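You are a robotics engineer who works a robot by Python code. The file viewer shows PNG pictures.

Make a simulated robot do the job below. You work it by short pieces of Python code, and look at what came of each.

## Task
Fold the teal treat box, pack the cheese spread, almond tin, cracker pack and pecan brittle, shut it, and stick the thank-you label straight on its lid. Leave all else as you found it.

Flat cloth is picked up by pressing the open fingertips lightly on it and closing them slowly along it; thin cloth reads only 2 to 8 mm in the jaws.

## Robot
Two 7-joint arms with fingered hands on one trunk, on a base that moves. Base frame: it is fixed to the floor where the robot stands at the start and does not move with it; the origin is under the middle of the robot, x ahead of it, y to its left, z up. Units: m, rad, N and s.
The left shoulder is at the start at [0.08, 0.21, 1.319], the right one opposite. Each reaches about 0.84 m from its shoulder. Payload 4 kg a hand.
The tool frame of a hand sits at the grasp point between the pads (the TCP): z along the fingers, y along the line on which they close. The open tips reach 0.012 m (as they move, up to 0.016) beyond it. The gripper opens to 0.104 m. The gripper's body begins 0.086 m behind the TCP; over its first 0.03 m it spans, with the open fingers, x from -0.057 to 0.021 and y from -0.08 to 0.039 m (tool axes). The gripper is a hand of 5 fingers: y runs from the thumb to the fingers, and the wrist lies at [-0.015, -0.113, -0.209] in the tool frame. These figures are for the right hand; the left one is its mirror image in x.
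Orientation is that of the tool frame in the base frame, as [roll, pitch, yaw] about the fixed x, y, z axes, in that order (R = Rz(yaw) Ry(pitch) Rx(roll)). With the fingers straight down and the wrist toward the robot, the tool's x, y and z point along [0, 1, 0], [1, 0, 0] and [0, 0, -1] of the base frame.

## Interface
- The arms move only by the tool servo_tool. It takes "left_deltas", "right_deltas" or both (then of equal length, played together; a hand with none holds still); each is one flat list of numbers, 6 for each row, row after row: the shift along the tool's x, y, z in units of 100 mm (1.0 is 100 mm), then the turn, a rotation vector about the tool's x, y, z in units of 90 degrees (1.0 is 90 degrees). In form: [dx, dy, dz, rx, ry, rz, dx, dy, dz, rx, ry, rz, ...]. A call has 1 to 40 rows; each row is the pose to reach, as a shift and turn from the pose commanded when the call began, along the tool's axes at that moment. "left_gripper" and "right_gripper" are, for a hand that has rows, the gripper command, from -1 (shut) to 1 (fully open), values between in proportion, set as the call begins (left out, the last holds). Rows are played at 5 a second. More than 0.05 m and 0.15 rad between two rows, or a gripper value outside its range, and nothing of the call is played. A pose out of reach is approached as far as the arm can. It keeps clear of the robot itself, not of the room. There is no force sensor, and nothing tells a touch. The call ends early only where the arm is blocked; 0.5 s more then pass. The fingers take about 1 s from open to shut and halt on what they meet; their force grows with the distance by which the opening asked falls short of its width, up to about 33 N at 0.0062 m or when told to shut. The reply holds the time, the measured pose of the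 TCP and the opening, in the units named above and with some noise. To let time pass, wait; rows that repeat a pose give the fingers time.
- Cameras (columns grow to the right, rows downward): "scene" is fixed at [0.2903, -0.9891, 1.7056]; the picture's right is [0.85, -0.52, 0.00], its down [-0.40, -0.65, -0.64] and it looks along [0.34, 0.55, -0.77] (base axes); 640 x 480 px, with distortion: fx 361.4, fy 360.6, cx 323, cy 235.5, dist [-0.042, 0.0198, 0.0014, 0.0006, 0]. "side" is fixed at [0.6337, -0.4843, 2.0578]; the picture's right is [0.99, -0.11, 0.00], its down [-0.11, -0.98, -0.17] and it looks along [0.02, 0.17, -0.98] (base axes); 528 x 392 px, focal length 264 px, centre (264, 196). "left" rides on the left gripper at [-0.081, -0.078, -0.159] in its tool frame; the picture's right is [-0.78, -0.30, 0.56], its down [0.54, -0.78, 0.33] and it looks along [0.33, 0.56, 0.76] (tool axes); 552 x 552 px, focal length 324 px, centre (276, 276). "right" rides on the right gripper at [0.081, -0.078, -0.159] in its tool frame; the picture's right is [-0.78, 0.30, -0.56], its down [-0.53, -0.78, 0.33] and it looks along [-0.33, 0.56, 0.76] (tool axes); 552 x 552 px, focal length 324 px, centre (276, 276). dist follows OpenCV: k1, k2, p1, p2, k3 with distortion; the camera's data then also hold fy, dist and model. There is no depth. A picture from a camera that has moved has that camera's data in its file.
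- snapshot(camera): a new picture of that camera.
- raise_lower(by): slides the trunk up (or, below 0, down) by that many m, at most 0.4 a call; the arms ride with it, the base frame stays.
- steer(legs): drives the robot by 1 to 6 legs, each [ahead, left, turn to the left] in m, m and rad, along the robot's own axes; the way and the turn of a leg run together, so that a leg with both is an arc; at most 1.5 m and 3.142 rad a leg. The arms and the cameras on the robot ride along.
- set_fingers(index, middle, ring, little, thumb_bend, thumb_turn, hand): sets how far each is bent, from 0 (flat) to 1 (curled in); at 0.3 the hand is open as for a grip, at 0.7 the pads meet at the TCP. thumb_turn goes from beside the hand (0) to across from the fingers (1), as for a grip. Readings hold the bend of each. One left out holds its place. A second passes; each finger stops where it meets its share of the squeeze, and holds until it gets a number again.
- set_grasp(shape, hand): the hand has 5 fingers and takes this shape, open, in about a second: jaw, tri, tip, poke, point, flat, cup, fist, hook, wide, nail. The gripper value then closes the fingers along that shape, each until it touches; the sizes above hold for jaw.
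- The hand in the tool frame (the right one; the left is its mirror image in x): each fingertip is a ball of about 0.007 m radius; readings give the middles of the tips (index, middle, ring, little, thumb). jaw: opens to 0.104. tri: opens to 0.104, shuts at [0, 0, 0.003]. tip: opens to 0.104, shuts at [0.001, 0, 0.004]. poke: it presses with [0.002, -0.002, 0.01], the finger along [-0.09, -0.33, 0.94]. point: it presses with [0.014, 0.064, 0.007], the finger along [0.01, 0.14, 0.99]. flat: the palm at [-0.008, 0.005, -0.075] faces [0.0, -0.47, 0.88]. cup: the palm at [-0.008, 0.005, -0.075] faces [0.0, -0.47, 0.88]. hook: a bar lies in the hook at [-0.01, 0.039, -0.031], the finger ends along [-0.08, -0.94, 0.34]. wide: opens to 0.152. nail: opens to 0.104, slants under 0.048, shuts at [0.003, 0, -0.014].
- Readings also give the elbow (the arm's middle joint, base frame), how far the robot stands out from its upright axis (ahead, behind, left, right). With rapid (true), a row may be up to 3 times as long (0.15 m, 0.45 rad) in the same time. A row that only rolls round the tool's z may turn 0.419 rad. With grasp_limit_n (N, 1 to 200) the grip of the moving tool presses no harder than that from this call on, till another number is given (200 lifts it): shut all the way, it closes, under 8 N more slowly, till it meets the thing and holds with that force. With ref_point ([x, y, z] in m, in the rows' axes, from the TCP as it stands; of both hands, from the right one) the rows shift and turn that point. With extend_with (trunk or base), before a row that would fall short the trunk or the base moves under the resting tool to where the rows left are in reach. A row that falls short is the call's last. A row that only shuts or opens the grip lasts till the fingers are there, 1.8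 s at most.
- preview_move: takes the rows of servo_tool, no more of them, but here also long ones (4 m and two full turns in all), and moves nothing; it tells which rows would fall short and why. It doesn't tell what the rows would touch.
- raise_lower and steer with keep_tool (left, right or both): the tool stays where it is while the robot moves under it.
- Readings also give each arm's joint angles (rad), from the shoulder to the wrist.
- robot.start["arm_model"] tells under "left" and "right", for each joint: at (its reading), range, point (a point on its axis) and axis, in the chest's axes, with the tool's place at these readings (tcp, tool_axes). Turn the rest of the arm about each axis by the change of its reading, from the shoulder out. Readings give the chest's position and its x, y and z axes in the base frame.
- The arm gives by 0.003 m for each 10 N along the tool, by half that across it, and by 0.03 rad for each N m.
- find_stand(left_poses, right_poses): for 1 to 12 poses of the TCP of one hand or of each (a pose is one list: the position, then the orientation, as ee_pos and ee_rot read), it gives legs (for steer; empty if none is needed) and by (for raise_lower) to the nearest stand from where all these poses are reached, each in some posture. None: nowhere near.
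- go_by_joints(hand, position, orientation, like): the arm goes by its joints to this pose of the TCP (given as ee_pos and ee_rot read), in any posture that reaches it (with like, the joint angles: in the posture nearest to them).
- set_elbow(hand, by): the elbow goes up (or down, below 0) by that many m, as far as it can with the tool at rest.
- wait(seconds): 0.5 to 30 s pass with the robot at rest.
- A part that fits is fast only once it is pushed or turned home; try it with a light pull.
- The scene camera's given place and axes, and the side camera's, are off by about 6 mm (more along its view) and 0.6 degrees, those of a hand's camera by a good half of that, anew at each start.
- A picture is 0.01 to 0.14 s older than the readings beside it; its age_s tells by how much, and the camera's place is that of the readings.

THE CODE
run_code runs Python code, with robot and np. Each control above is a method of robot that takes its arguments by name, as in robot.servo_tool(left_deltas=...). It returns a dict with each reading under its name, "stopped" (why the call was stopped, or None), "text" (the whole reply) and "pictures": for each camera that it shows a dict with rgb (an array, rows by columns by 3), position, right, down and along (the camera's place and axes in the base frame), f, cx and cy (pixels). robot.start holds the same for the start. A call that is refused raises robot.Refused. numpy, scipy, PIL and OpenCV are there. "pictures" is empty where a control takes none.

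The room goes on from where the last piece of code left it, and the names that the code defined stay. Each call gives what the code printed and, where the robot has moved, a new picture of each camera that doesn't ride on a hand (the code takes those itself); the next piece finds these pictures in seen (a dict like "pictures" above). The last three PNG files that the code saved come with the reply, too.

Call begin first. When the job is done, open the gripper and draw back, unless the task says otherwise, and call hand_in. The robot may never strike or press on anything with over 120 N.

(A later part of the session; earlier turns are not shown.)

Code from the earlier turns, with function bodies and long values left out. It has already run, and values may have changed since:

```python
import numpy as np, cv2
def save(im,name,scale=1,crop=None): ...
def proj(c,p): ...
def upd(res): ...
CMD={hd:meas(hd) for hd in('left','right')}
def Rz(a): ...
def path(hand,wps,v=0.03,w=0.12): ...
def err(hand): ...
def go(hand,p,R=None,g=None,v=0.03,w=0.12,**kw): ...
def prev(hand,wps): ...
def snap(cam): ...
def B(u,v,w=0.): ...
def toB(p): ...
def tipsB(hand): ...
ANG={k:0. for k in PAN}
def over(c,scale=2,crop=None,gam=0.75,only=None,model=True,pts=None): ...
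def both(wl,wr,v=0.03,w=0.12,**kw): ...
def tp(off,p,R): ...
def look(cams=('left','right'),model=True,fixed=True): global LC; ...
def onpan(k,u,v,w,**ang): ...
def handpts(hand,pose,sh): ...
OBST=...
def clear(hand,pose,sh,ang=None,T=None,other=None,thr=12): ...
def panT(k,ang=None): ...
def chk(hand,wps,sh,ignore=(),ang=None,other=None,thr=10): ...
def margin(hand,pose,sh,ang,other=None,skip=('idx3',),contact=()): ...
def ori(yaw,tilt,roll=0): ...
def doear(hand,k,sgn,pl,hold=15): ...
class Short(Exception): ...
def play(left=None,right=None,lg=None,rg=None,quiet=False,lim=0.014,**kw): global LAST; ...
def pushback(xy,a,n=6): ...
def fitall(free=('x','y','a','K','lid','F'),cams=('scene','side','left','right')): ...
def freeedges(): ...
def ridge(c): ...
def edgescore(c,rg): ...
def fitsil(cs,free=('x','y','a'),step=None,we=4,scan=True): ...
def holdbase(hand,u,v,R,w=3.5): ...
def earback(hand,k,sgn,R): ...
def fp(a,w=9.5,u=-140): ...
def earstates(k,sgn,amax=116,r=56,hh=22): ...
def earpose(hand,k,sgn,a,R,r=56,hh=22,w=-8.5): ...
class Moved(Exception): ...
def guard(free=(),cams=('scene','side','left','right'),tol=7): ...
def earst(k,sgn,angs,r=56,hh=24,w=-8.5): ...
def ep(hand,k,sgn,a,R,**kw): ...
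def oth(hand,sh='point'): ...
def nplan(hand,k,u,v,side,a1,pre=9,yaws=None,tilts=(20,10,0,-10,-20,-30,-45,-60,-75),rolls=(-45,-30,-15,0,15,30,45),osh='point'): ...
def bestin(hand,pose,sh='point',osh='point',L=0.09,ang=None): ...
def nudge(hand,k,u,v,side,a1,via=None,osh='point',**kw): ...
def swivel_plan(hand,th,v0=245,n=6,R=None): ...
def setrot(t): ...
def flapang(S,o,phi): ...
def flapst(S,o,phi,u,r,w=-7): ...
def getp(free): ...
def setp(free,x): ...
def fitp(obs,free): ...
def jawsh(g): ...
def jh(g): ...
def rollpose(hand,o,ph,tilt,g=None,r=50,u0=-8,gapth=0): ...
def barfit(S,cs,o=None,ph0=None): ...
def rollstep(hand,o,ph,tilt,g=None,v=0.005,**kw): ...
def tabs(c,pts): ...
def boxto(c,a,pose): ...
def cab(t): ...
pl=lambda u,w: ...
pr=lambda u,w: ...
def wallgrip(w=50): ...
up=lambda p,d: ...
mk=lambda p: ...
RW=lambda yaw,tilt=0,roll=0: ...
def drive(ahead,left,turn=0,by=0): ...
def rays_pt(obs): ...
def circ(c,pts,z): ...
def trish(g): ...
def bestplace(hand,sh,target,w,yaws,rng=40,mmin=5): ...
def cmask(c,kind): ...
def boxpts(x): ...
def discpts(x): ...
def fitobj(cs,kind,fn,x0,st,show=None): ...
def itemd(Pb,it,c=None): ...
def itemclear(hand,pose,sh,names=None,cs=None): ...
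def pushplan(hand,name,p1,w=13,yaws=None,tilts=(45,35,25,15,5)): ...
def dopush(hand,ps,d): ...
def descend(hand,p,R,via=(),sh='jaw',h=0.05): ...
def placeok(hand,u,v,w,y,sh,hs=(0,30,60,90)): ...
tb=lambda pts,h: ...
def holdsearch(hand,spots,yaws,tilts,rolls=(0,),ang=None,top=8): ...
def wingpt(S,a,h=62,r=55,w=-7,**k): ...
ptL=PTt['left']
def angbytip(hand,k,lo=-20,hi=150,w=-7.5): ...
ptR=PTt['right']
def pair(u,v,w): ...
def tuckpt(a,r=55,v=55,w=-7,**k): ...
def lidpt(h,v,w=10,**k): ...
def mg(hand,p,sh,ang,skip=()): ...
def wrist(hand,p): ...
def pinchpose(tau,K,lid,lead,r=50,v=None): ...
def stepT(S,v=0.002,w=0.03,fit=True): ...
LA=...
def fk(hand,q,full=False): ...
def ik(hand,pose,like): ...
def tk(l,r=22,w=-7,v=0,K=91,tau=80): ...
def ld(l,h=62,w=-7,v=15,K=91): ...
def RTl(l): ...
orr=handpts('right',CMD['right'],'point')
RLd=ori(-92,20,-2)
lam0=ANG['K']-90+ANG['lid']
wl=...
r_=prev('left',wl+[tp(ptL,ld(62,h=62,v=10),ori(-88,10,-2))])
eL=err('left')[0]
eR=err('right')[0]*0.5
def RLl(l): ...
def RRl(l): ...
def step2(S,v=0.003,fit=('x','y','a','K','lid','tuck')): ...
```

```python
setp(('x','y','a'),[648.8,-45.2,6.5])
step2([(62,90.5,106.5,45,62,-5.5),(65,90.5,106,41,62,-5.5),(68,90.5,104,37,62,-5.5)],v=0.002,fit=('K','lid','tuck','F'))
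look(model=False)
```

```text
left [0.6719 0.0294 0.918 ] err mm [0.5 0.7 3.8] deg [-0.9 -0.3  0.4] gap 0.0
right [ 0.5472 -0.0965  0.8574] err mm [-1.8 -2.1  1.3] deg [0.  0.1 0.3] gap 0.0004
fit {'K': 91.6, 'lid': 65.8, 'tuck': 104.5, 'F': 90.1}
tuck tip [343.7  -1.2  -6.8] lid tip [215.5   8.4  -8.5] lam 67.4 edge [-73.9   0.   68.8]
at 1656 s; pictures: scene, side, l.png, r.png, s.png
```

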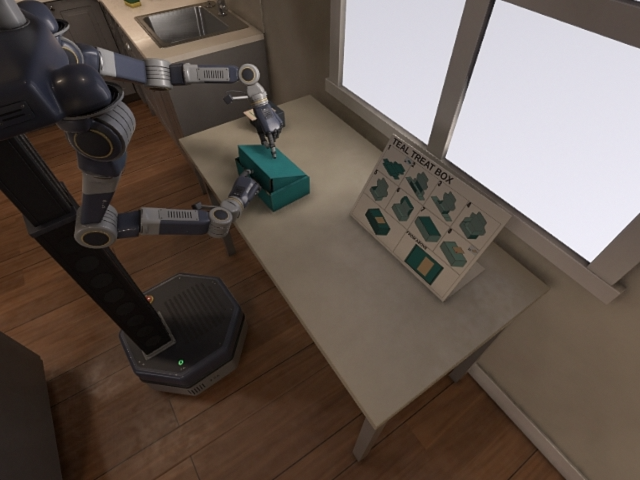

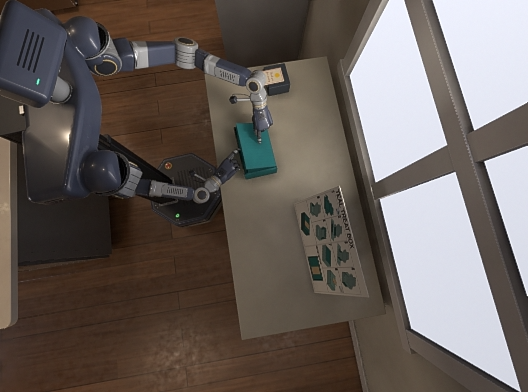

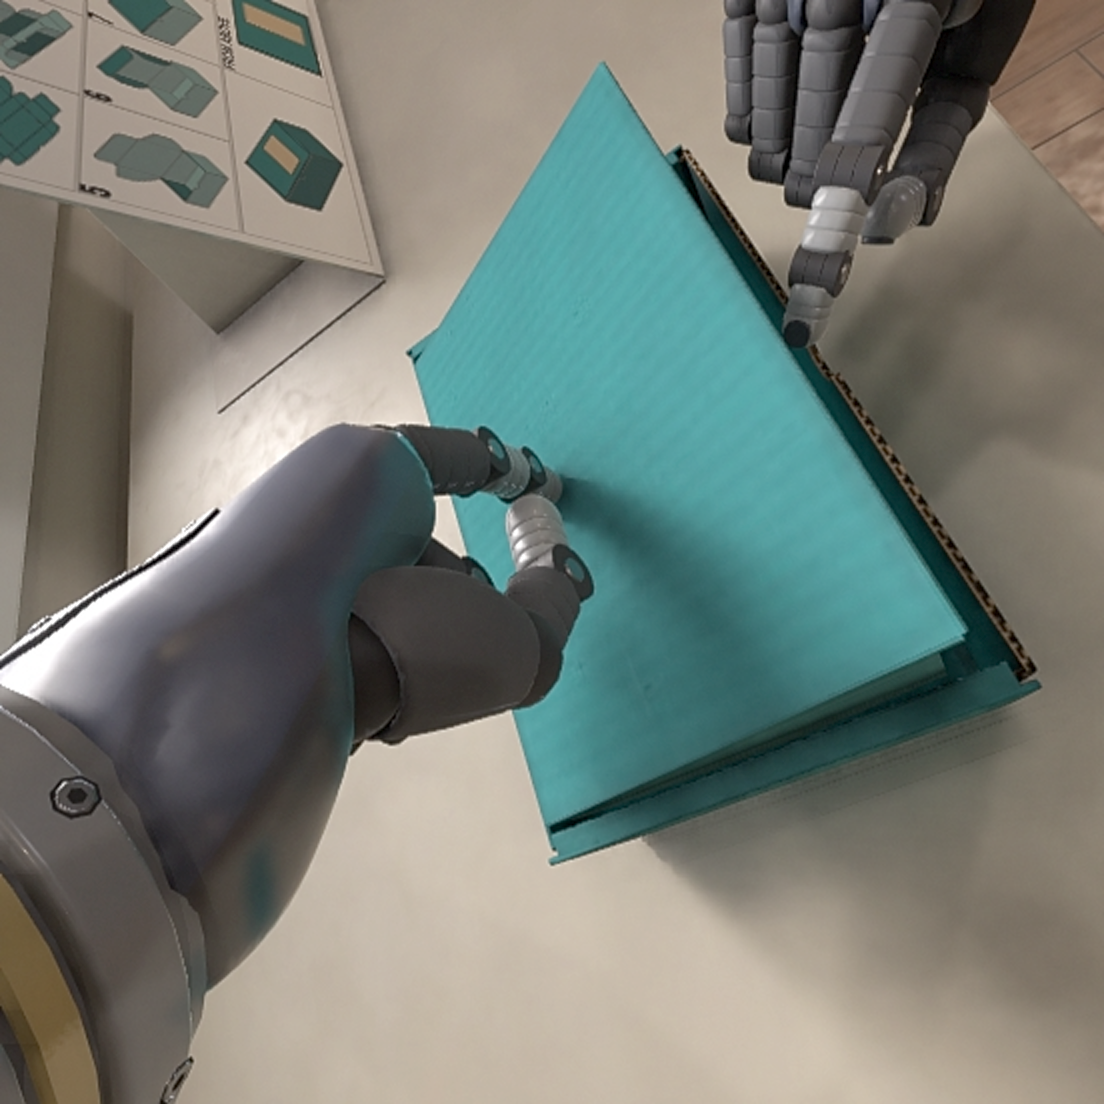

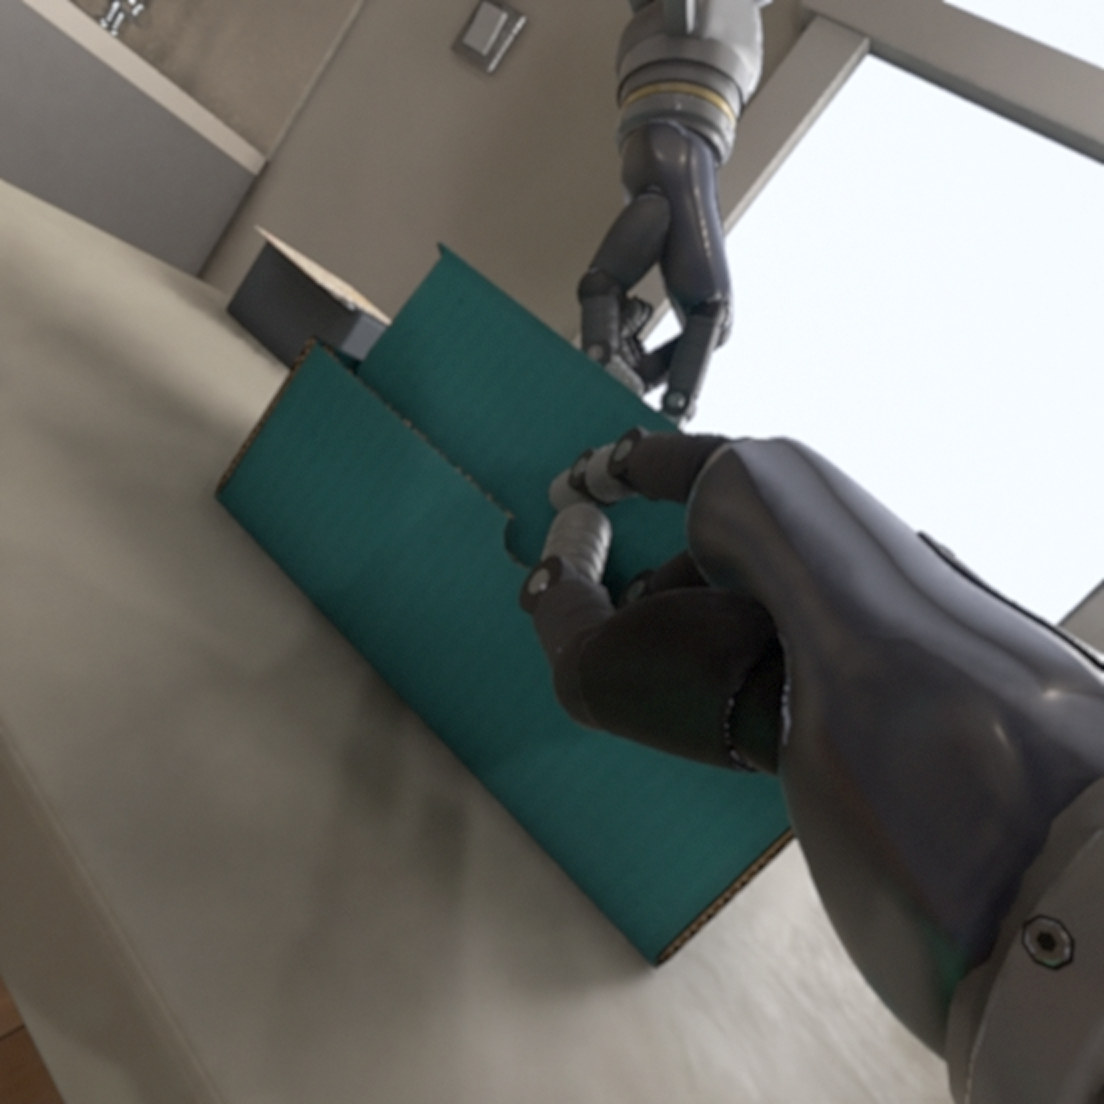

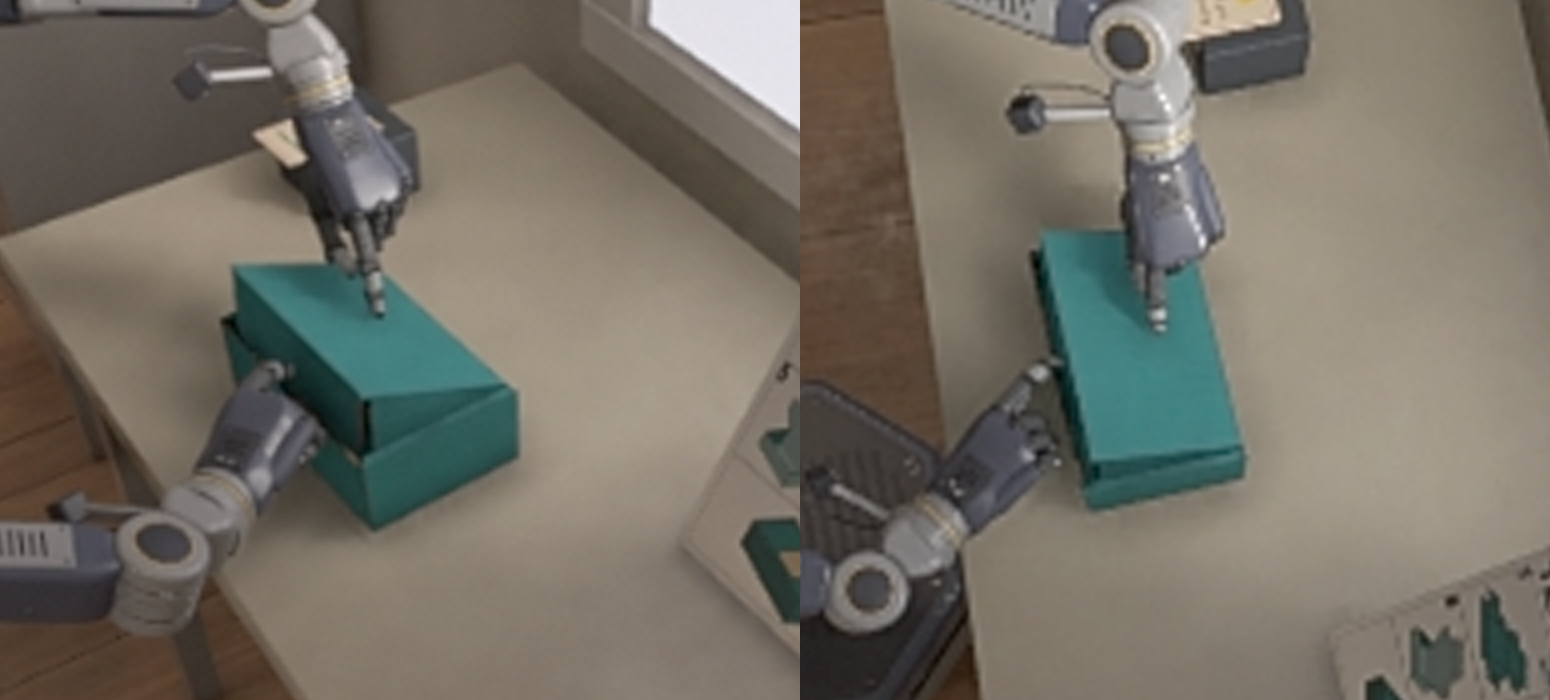

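```python
RR2=ori(50,-5)
pR=tipsB('right')[0]
wr=[tp(ptR,B(pR[0]-22,0,pR[2]+8),RRl(62)),tp(ptR,B(-95,-15,175),ori(45,-25)),tp(ptR,ld(67.5,h=128,v=-15,w=-30),RR2),tp(ptR,ld(67.5,h=128,v=-15,w=-9),RR2)]
chk('right',wr[1:],'point',other=oth('right'),thr=20)
play(right=path('right',wr[:1],0.004,0.05));play(right=path('right',wr[1:3],0.015,0.1));play(right=path('right',wr[3:],0.005,0.05))
upd(robot.wait(seconds=0.5))
fitall(('x','y','a','K','lid','F'))
eR=err('right')[0]
lam=ANG['K']-90+ANG['lid']
S=[lam+1,72,76,80,84]
both([tp(ptL,ld(l,h=61,w=-6-1.2*i,v=10,K=90.5)-eL,RLl(62)) for i,l in enumerate(S)],[tp(ptR,ld(l,h=128,v=-15,w=-5.5,K=90.5)-eR,RR2) for l in S],0.003,0.04)
upd(robot.wait(seconds=0.5));ANG.update(LA(84,90.5,95))
fitall(('x','y','a','K','lid','F'))
print(tipsB('right')[0],tipsB('left')[0])
look(model=False)
```

```text
chk right {'idx3/tuck': -1, 'idx3/lid': 2, 'idx2/tuck': 5, 'idx2/lid': 9, 'th3/lid': 15, 'th3/tuck': 15, 'th2/lid': 16, 'th2/tuck': 16, 'mid2/lid': 18, 'mid2/tuck': 18, 'lit1/tuck': 19, 'ring1/tuck': 19, 'mid3/lid': 19, 'mid3/tuck': 19, 'lit2/tuck': 20}
right [ 0.5239 -0.0987  0.8642] err mm [-1.8 -1.2 -0.8] deg [0.1 0.1 0.3] gap 0.0
right [ 0.6007 -0.1253  0.952 ] err mm [ 3.4 -2.   1.2] deg [-0.4  0.   0. ] gap 0.0
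right [ 0.5895 -0.1233  0.933 ] err mm [0.2 1.  1.6] deg [-0.3 -0.2  0. ] gap 0.0
fit {'x': 648.9, 'y': -45.5, 'a': 6.7, 'K': 91.9, 'lid': 67.5, 'F': 86.3}
left [0.6671 0.0316 0.9043] err mm [0.2 3.7 1.3] deg [ 0.1  0.1 -0.3] gap 0.0959
right [ 0.5792 -0.1268  0.8915] err mm [1.3 0.3 0.4] deg [-0.2 -0.3  0.1] gap 0.0
fit {'x': 645.7, 'y': -47.9, 'a': 6.4, 'K': 90.0, 'lid': 85.8, 'F': 88.9}
[-45.9 -13.9  96.3] [20.4 14.  96.7]
at 1667 s; pictures: scene, side, l.png, r.png, s.png
```

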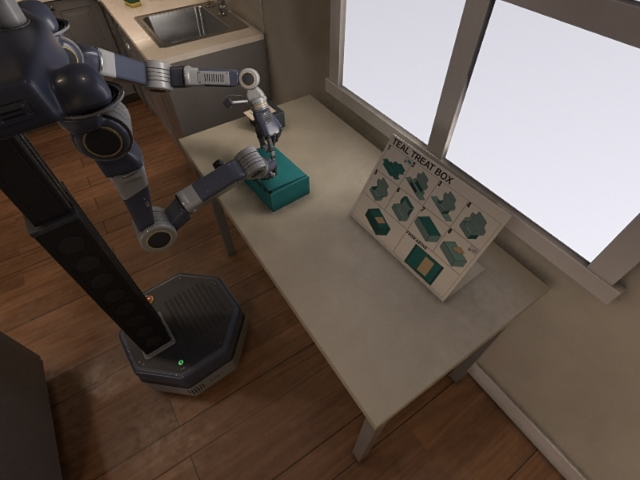

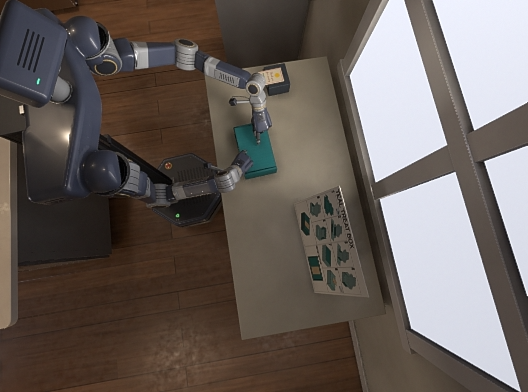

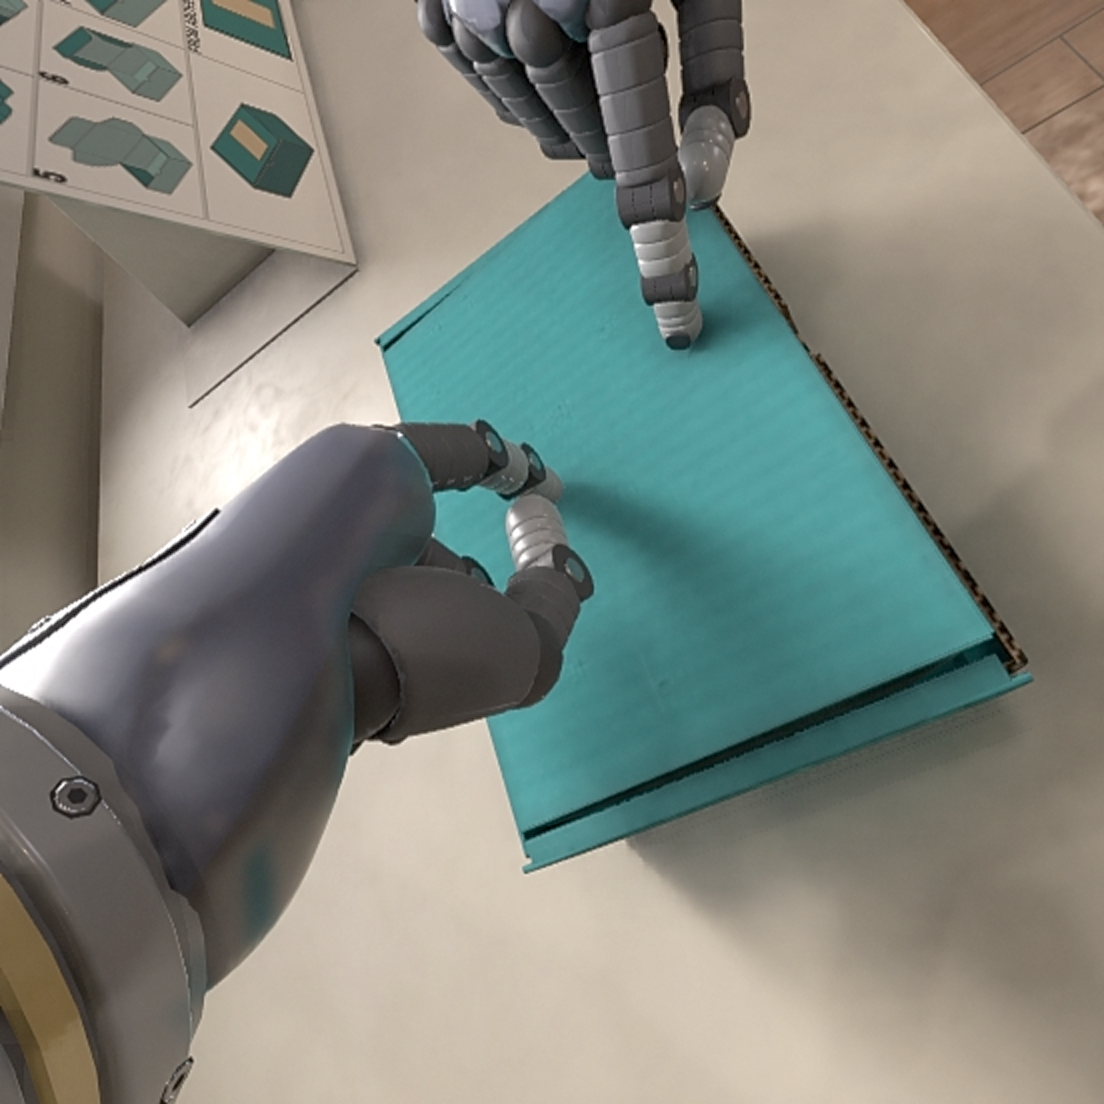

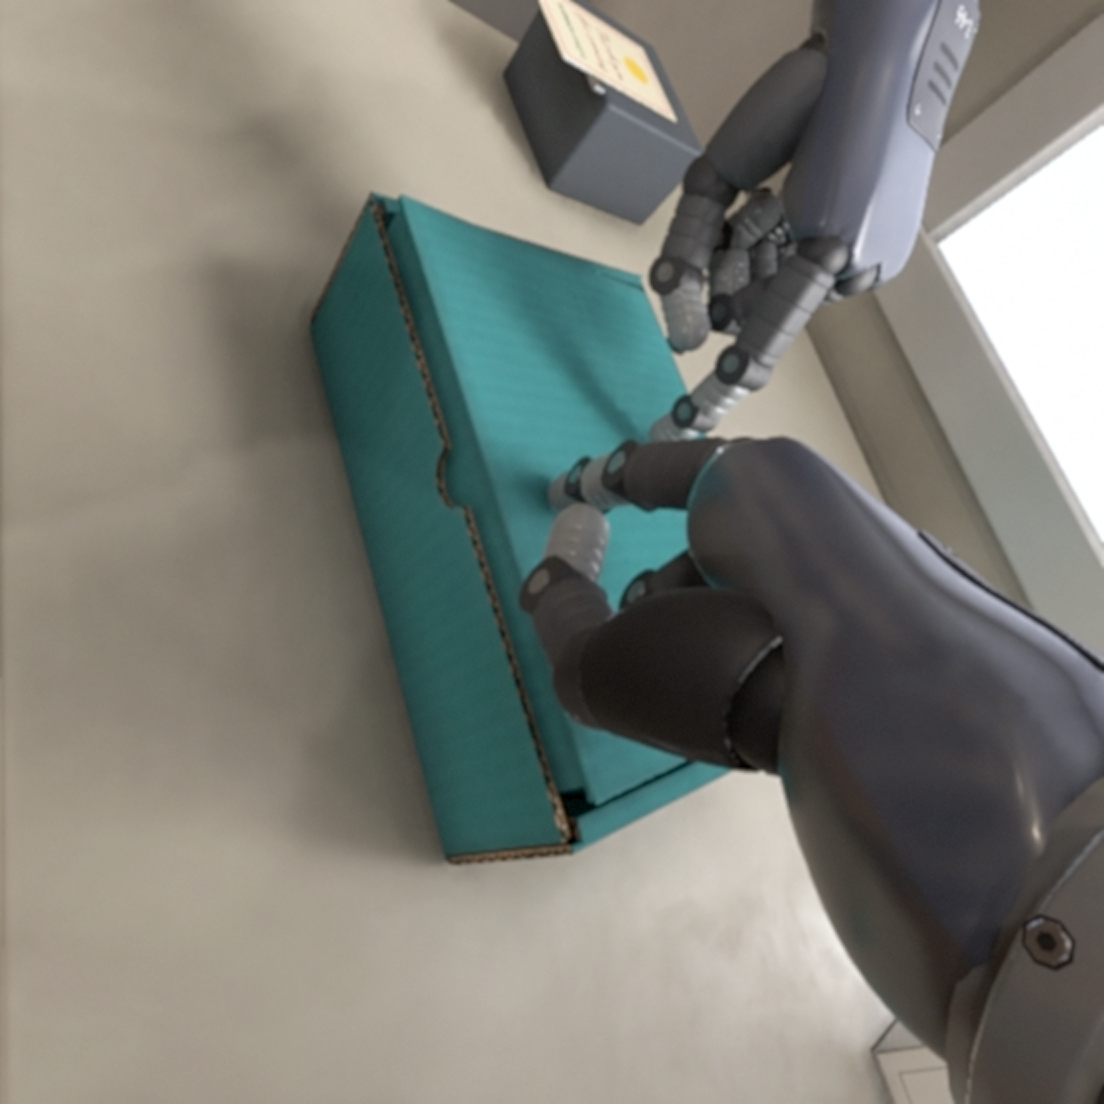

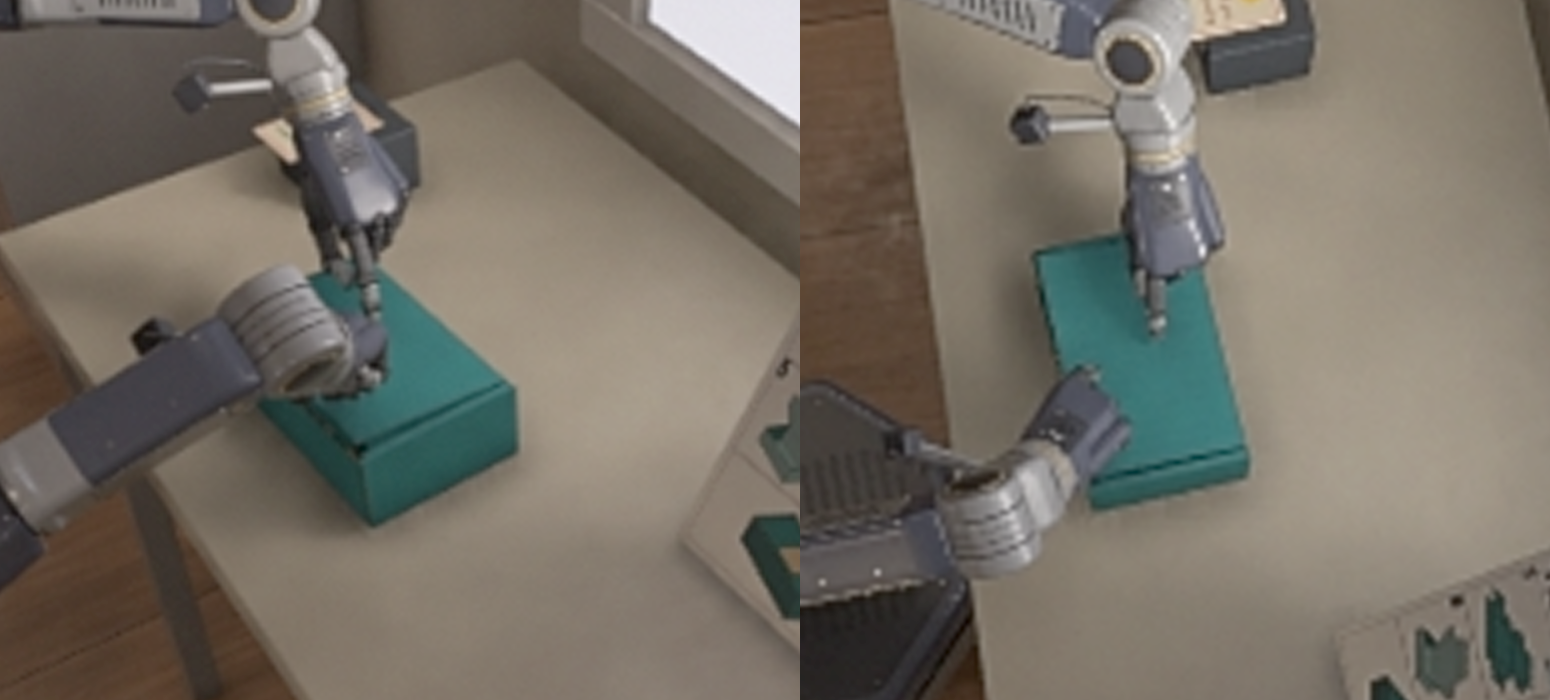

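```python
wl=[tp(ptL,B(20,30,150),RLl(62)),tp(ptL,B(-40,185,135),ori(-65,-35,-10))]
chk('left',wl[:],'point',other=oth('left'),thr=20)
play(left=path('left',wl,0.02,0.1))
p0=CMD['right'][0].copy()
for dz in (4,7,9.5):
    go('right',p0-[0,0,dz/1000],v=0.002,quiet=True);upd(robot.wait(seconds=0.5))
    print(dz,tipsB('right')[0],np.round(err('right')[0]*1000,1),np.round(err('right')[1],2))
ANG.update(LA(90,90,90))
look(model=False)
```

```text
chk left {'idx3/lid': 14}
left [0.5642 0.1815 0.9001] err mm [-0.3  2.   3.2] deg [ 0.1 -0.2  0.1] gap 0.0959
4 [-46.4 -12.5  92.8] [ 0.3  1.3 -0. ] [-0.14 -0.25 -0.05]
7 [-48.  -13.6  89. ] [-1.7 -0.1 -1.2] [-0.22 -0.27 -0.05]
9.5 [-47.1 -13.4  87.7] [-0.4  0.6  0.3] [-0.17 -0.3   0.12]
at 1674 s; pictures: scene, side, l.png, r.png, s.png
```

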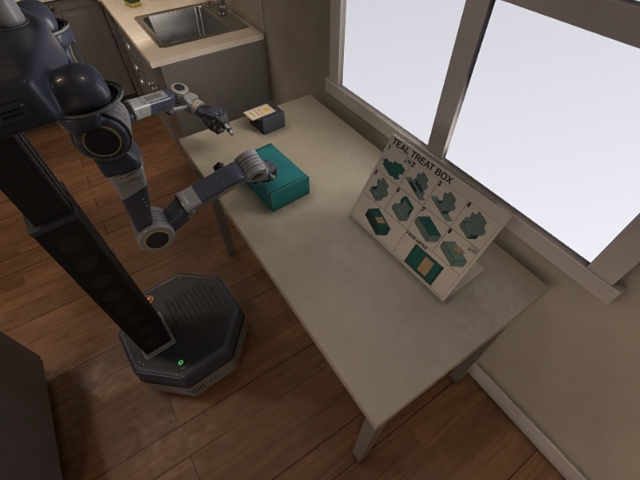

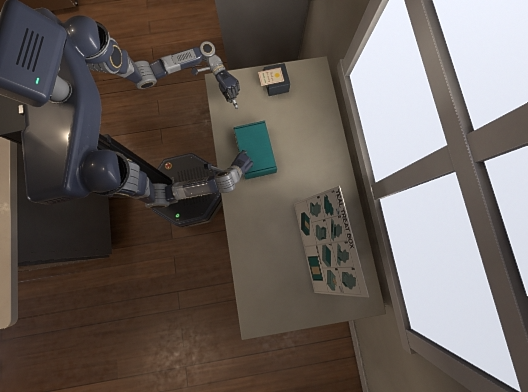

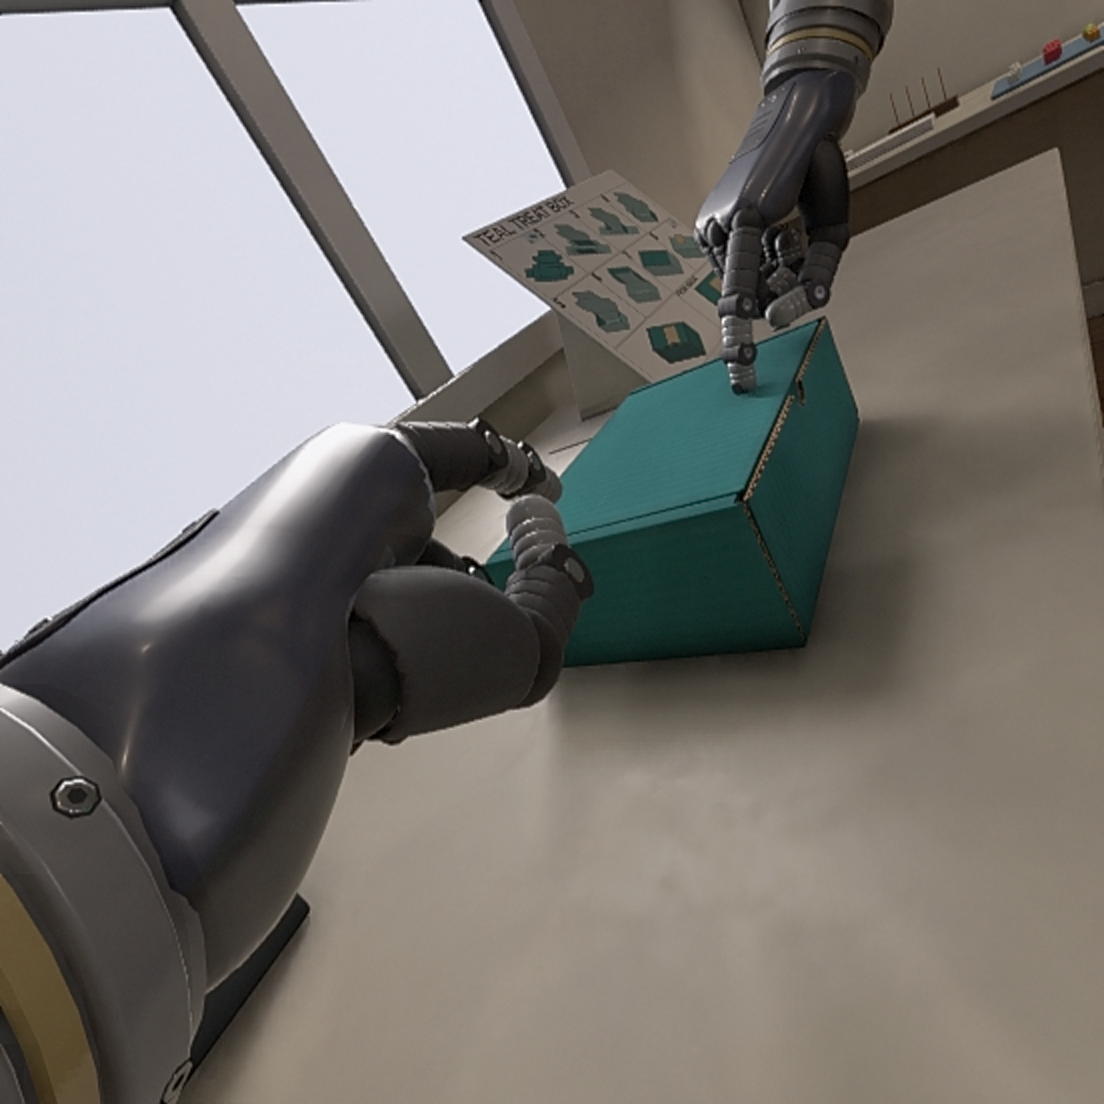

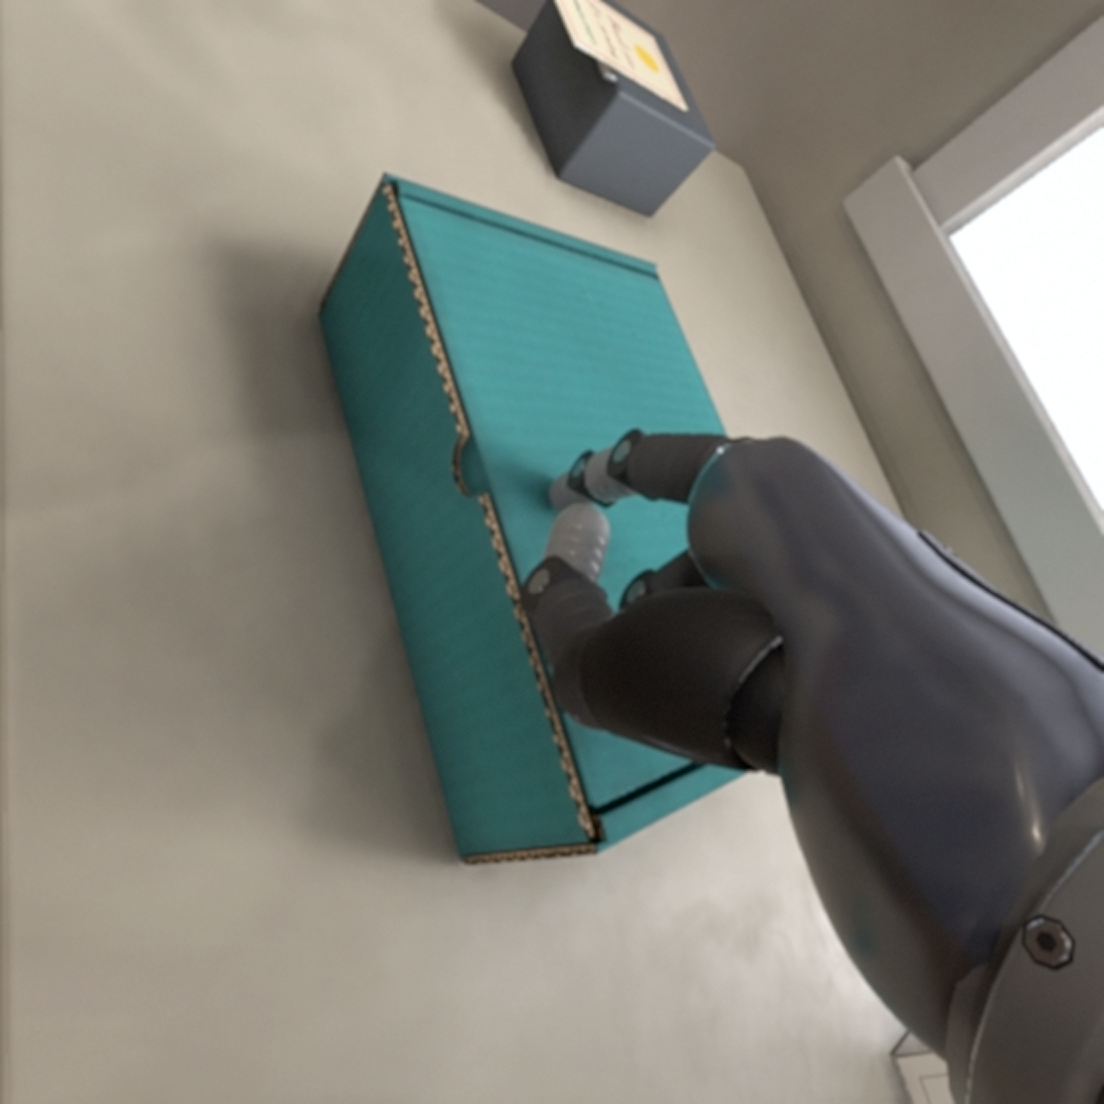

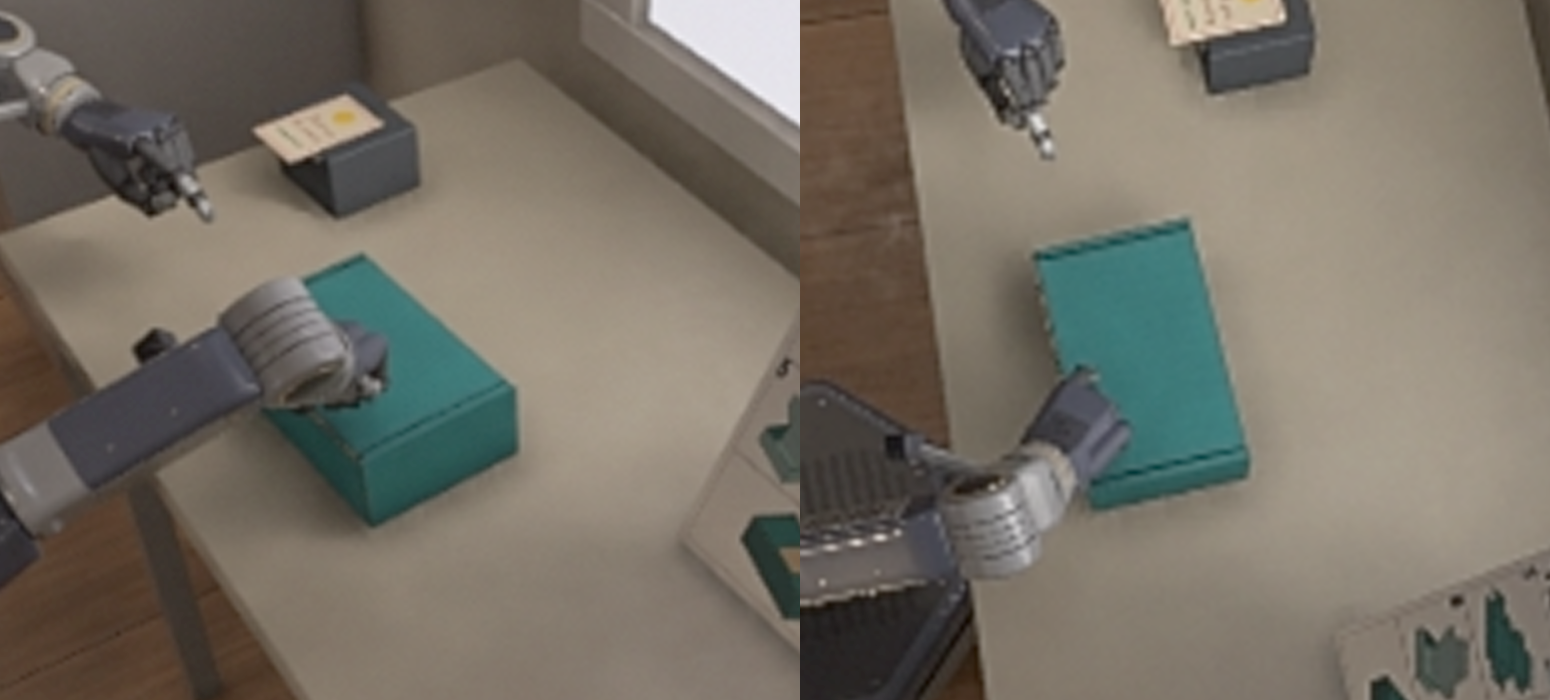

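```python
go('right',p0-[0,0,0.0107],v=0.002,quiet=True)
upd(robot.wait(seconds=30))
cL0=snap('left')
go('right',p0+[0,0,0.012],v=0.002,quiet=True)
wr=[tp(ptR,B(-50,-60,160),ori(50,-5)),tp(ptR,B(-20,-150,200),ori(55,-10))]
play(right=path('right',wr,0.02,0.1))
upd(robot.wait(seconds=10))
look(model=False)
q=proj(cL0,B(-60,60,80))[0];cr=(int(q[0]-60),int(q[1]-75),int(q[0]+60),int(q[1]+45))
save(np.hstack([over(cL0,6,cr,model=False),over(LC['left'],6,cr,model=False)]),'l.png')
```

```text
right [ 0.625  -0.2579  0.989 ] err mm [-0.4  2.1  0.8] deg [0.2 0.1 0.2] gap 0.0958
at 1720 s; pictures: scene, side, r.png, s.png, l.png
```

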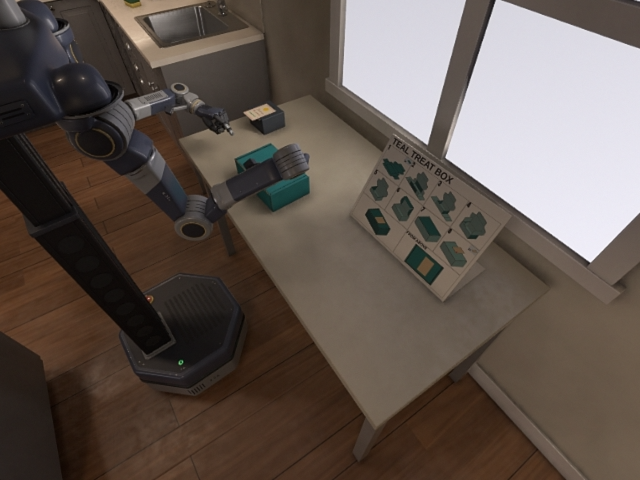

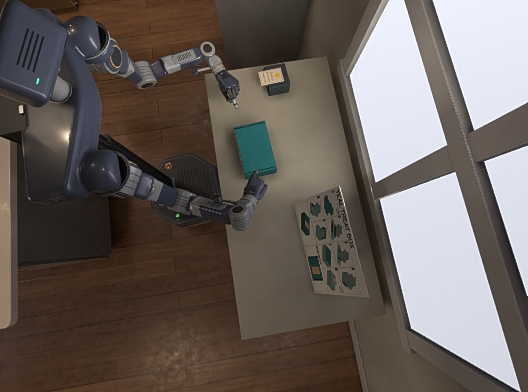

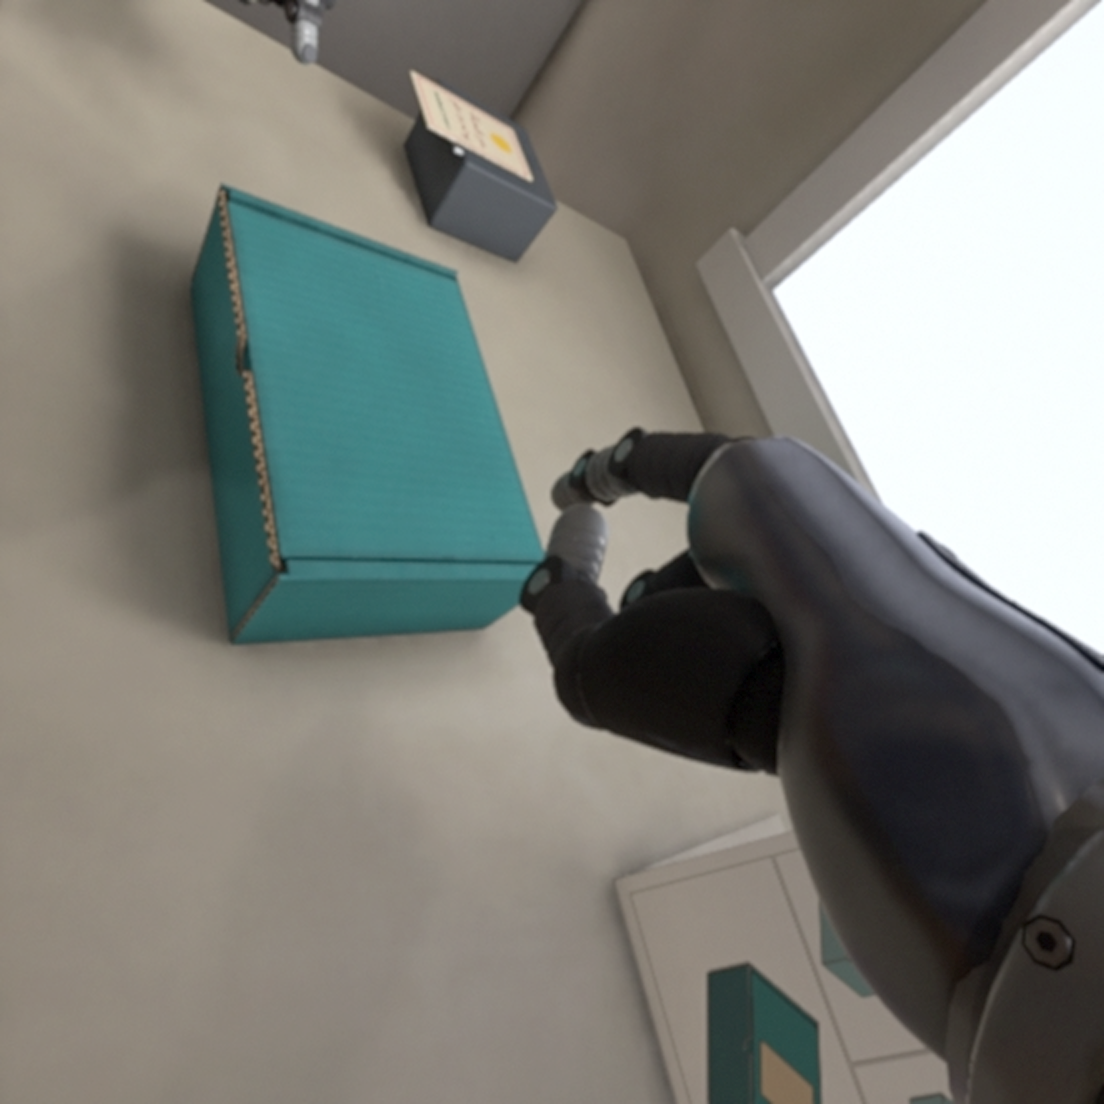

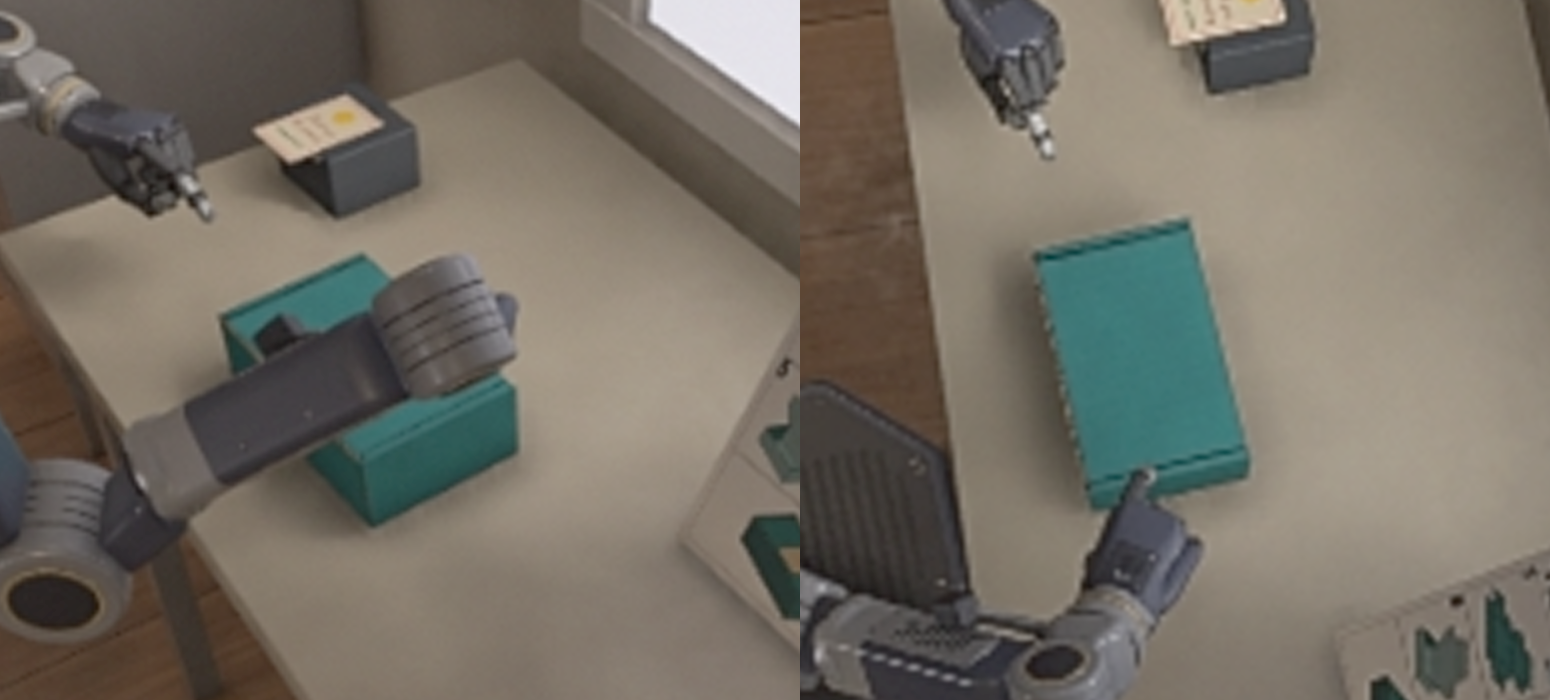

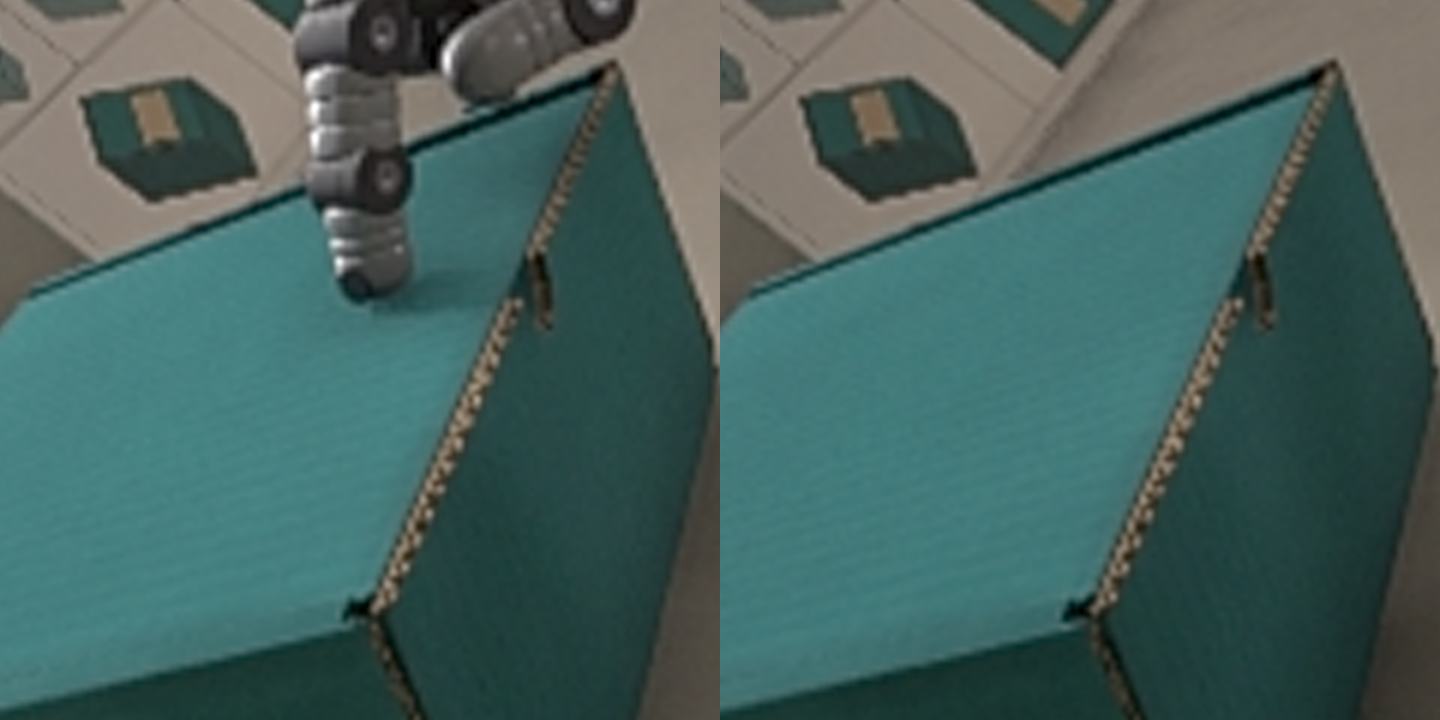

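```python
fitall(('x','y','a','lid','F'))
def camposes(hand,cpos,target,upv=(0,0,1),roll=0):
    m=np.array([-1 if hand=='left' else 1,1,1])
    cp=np.array([0.081,-0.078,-0.159])*m
    Rc=np.array([[-0.78,0.30,-0.56],[-0.53,-0.78,0.33],[-0.33,0.56,0.76]]) if hand=='right' else np.array([[-0.78,-0.30,0.56],[0.54,-0.78,0.33],[0.33,0.56,0.76]])
    U,_,Vt=np.linalg.svd(Rc);Rc=U@Vt
    z=np.array(target,float)-cpos;z/=np.linalg.norm(z);x=np.cross(z,upv);x/=np.linalg.norm(x);y=np.cross(z,x)
    W=np.array([x,y,z]).T@Rz(roll);R=W@Rc
    return (np.array(cpos)-R@cp,R)
tgt=np.array([0.85,-0.53,0.87])
for yaw,t,p in [(-25,-35,[0.62,-0.50,1.03])]:
    pose=(np.array(p),RW(yaw,t))
    print(clear('right',pose,'point',thr=60))
    chk('right',[(np.array([0.60,-0.36,1.03]),RW(20,-25)),pose],'point',thr=50)
    r_=prev('right',[(np.array([0.60,-0.36,1.03]),RW(20,-25)),pose])
```

```text
fit {'x': 645.1, 'y': -45.8, 'a': 6.7, 'lid': 88.9, 'F': 89.1}
{}
chk right {}
every row is in reach
right fingertips at the last pose, as now bent (base frame): [[0.673, -0.509, 1.068], [0.581, -0.492, 1.074], [0.57, -0.504, 1.076], [0.563, -0.514, 1.08], [0.637, -0.488, 1.071]]
at 1720 s; pictures: scene, side
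```

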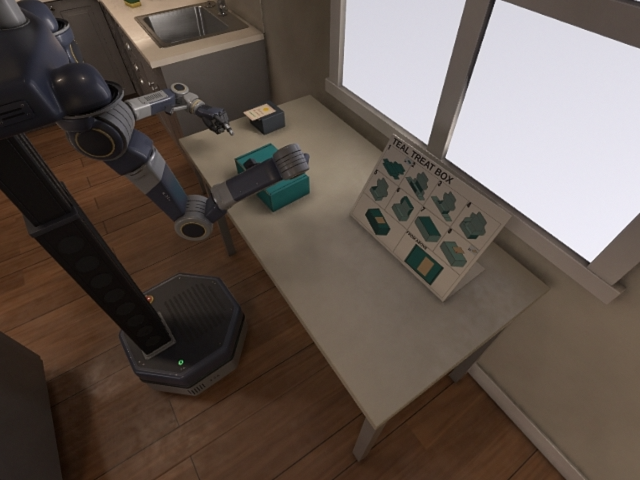

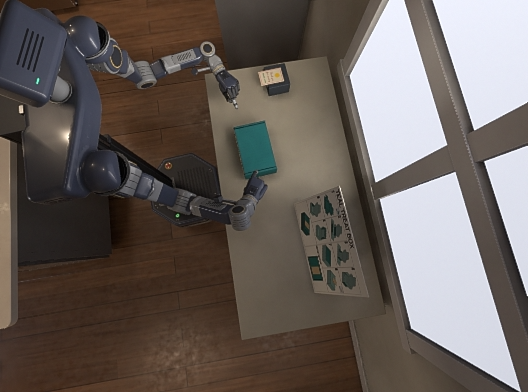

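```python
pose=(np.array([0.665,-0.56,0.99]),RW(-22,-35))
chk('right',[(np.array([0.60,-0.36,1.03]),RW(20,-25)),pose],'point',thr=60)
play(right=path('right',[(np.array([0.60,-0.36,1.03]),RW(20,-25)),pose],0.03,0.12))
upd(robot.wait(seconds=0.7))
cR=snap('right');save(over(cR,2,model=False),'r.png')
o,Rc,hs=OBST['card'];o=np.array(o)
```

```text
chk right {}
right [ 0.6653 -0.56    0.9924] err mm [0.3 0.  2.4] deg [0.  0.1 0.1] gap 0.0958
at 1724 s; pictures: scene, side, r.png
```

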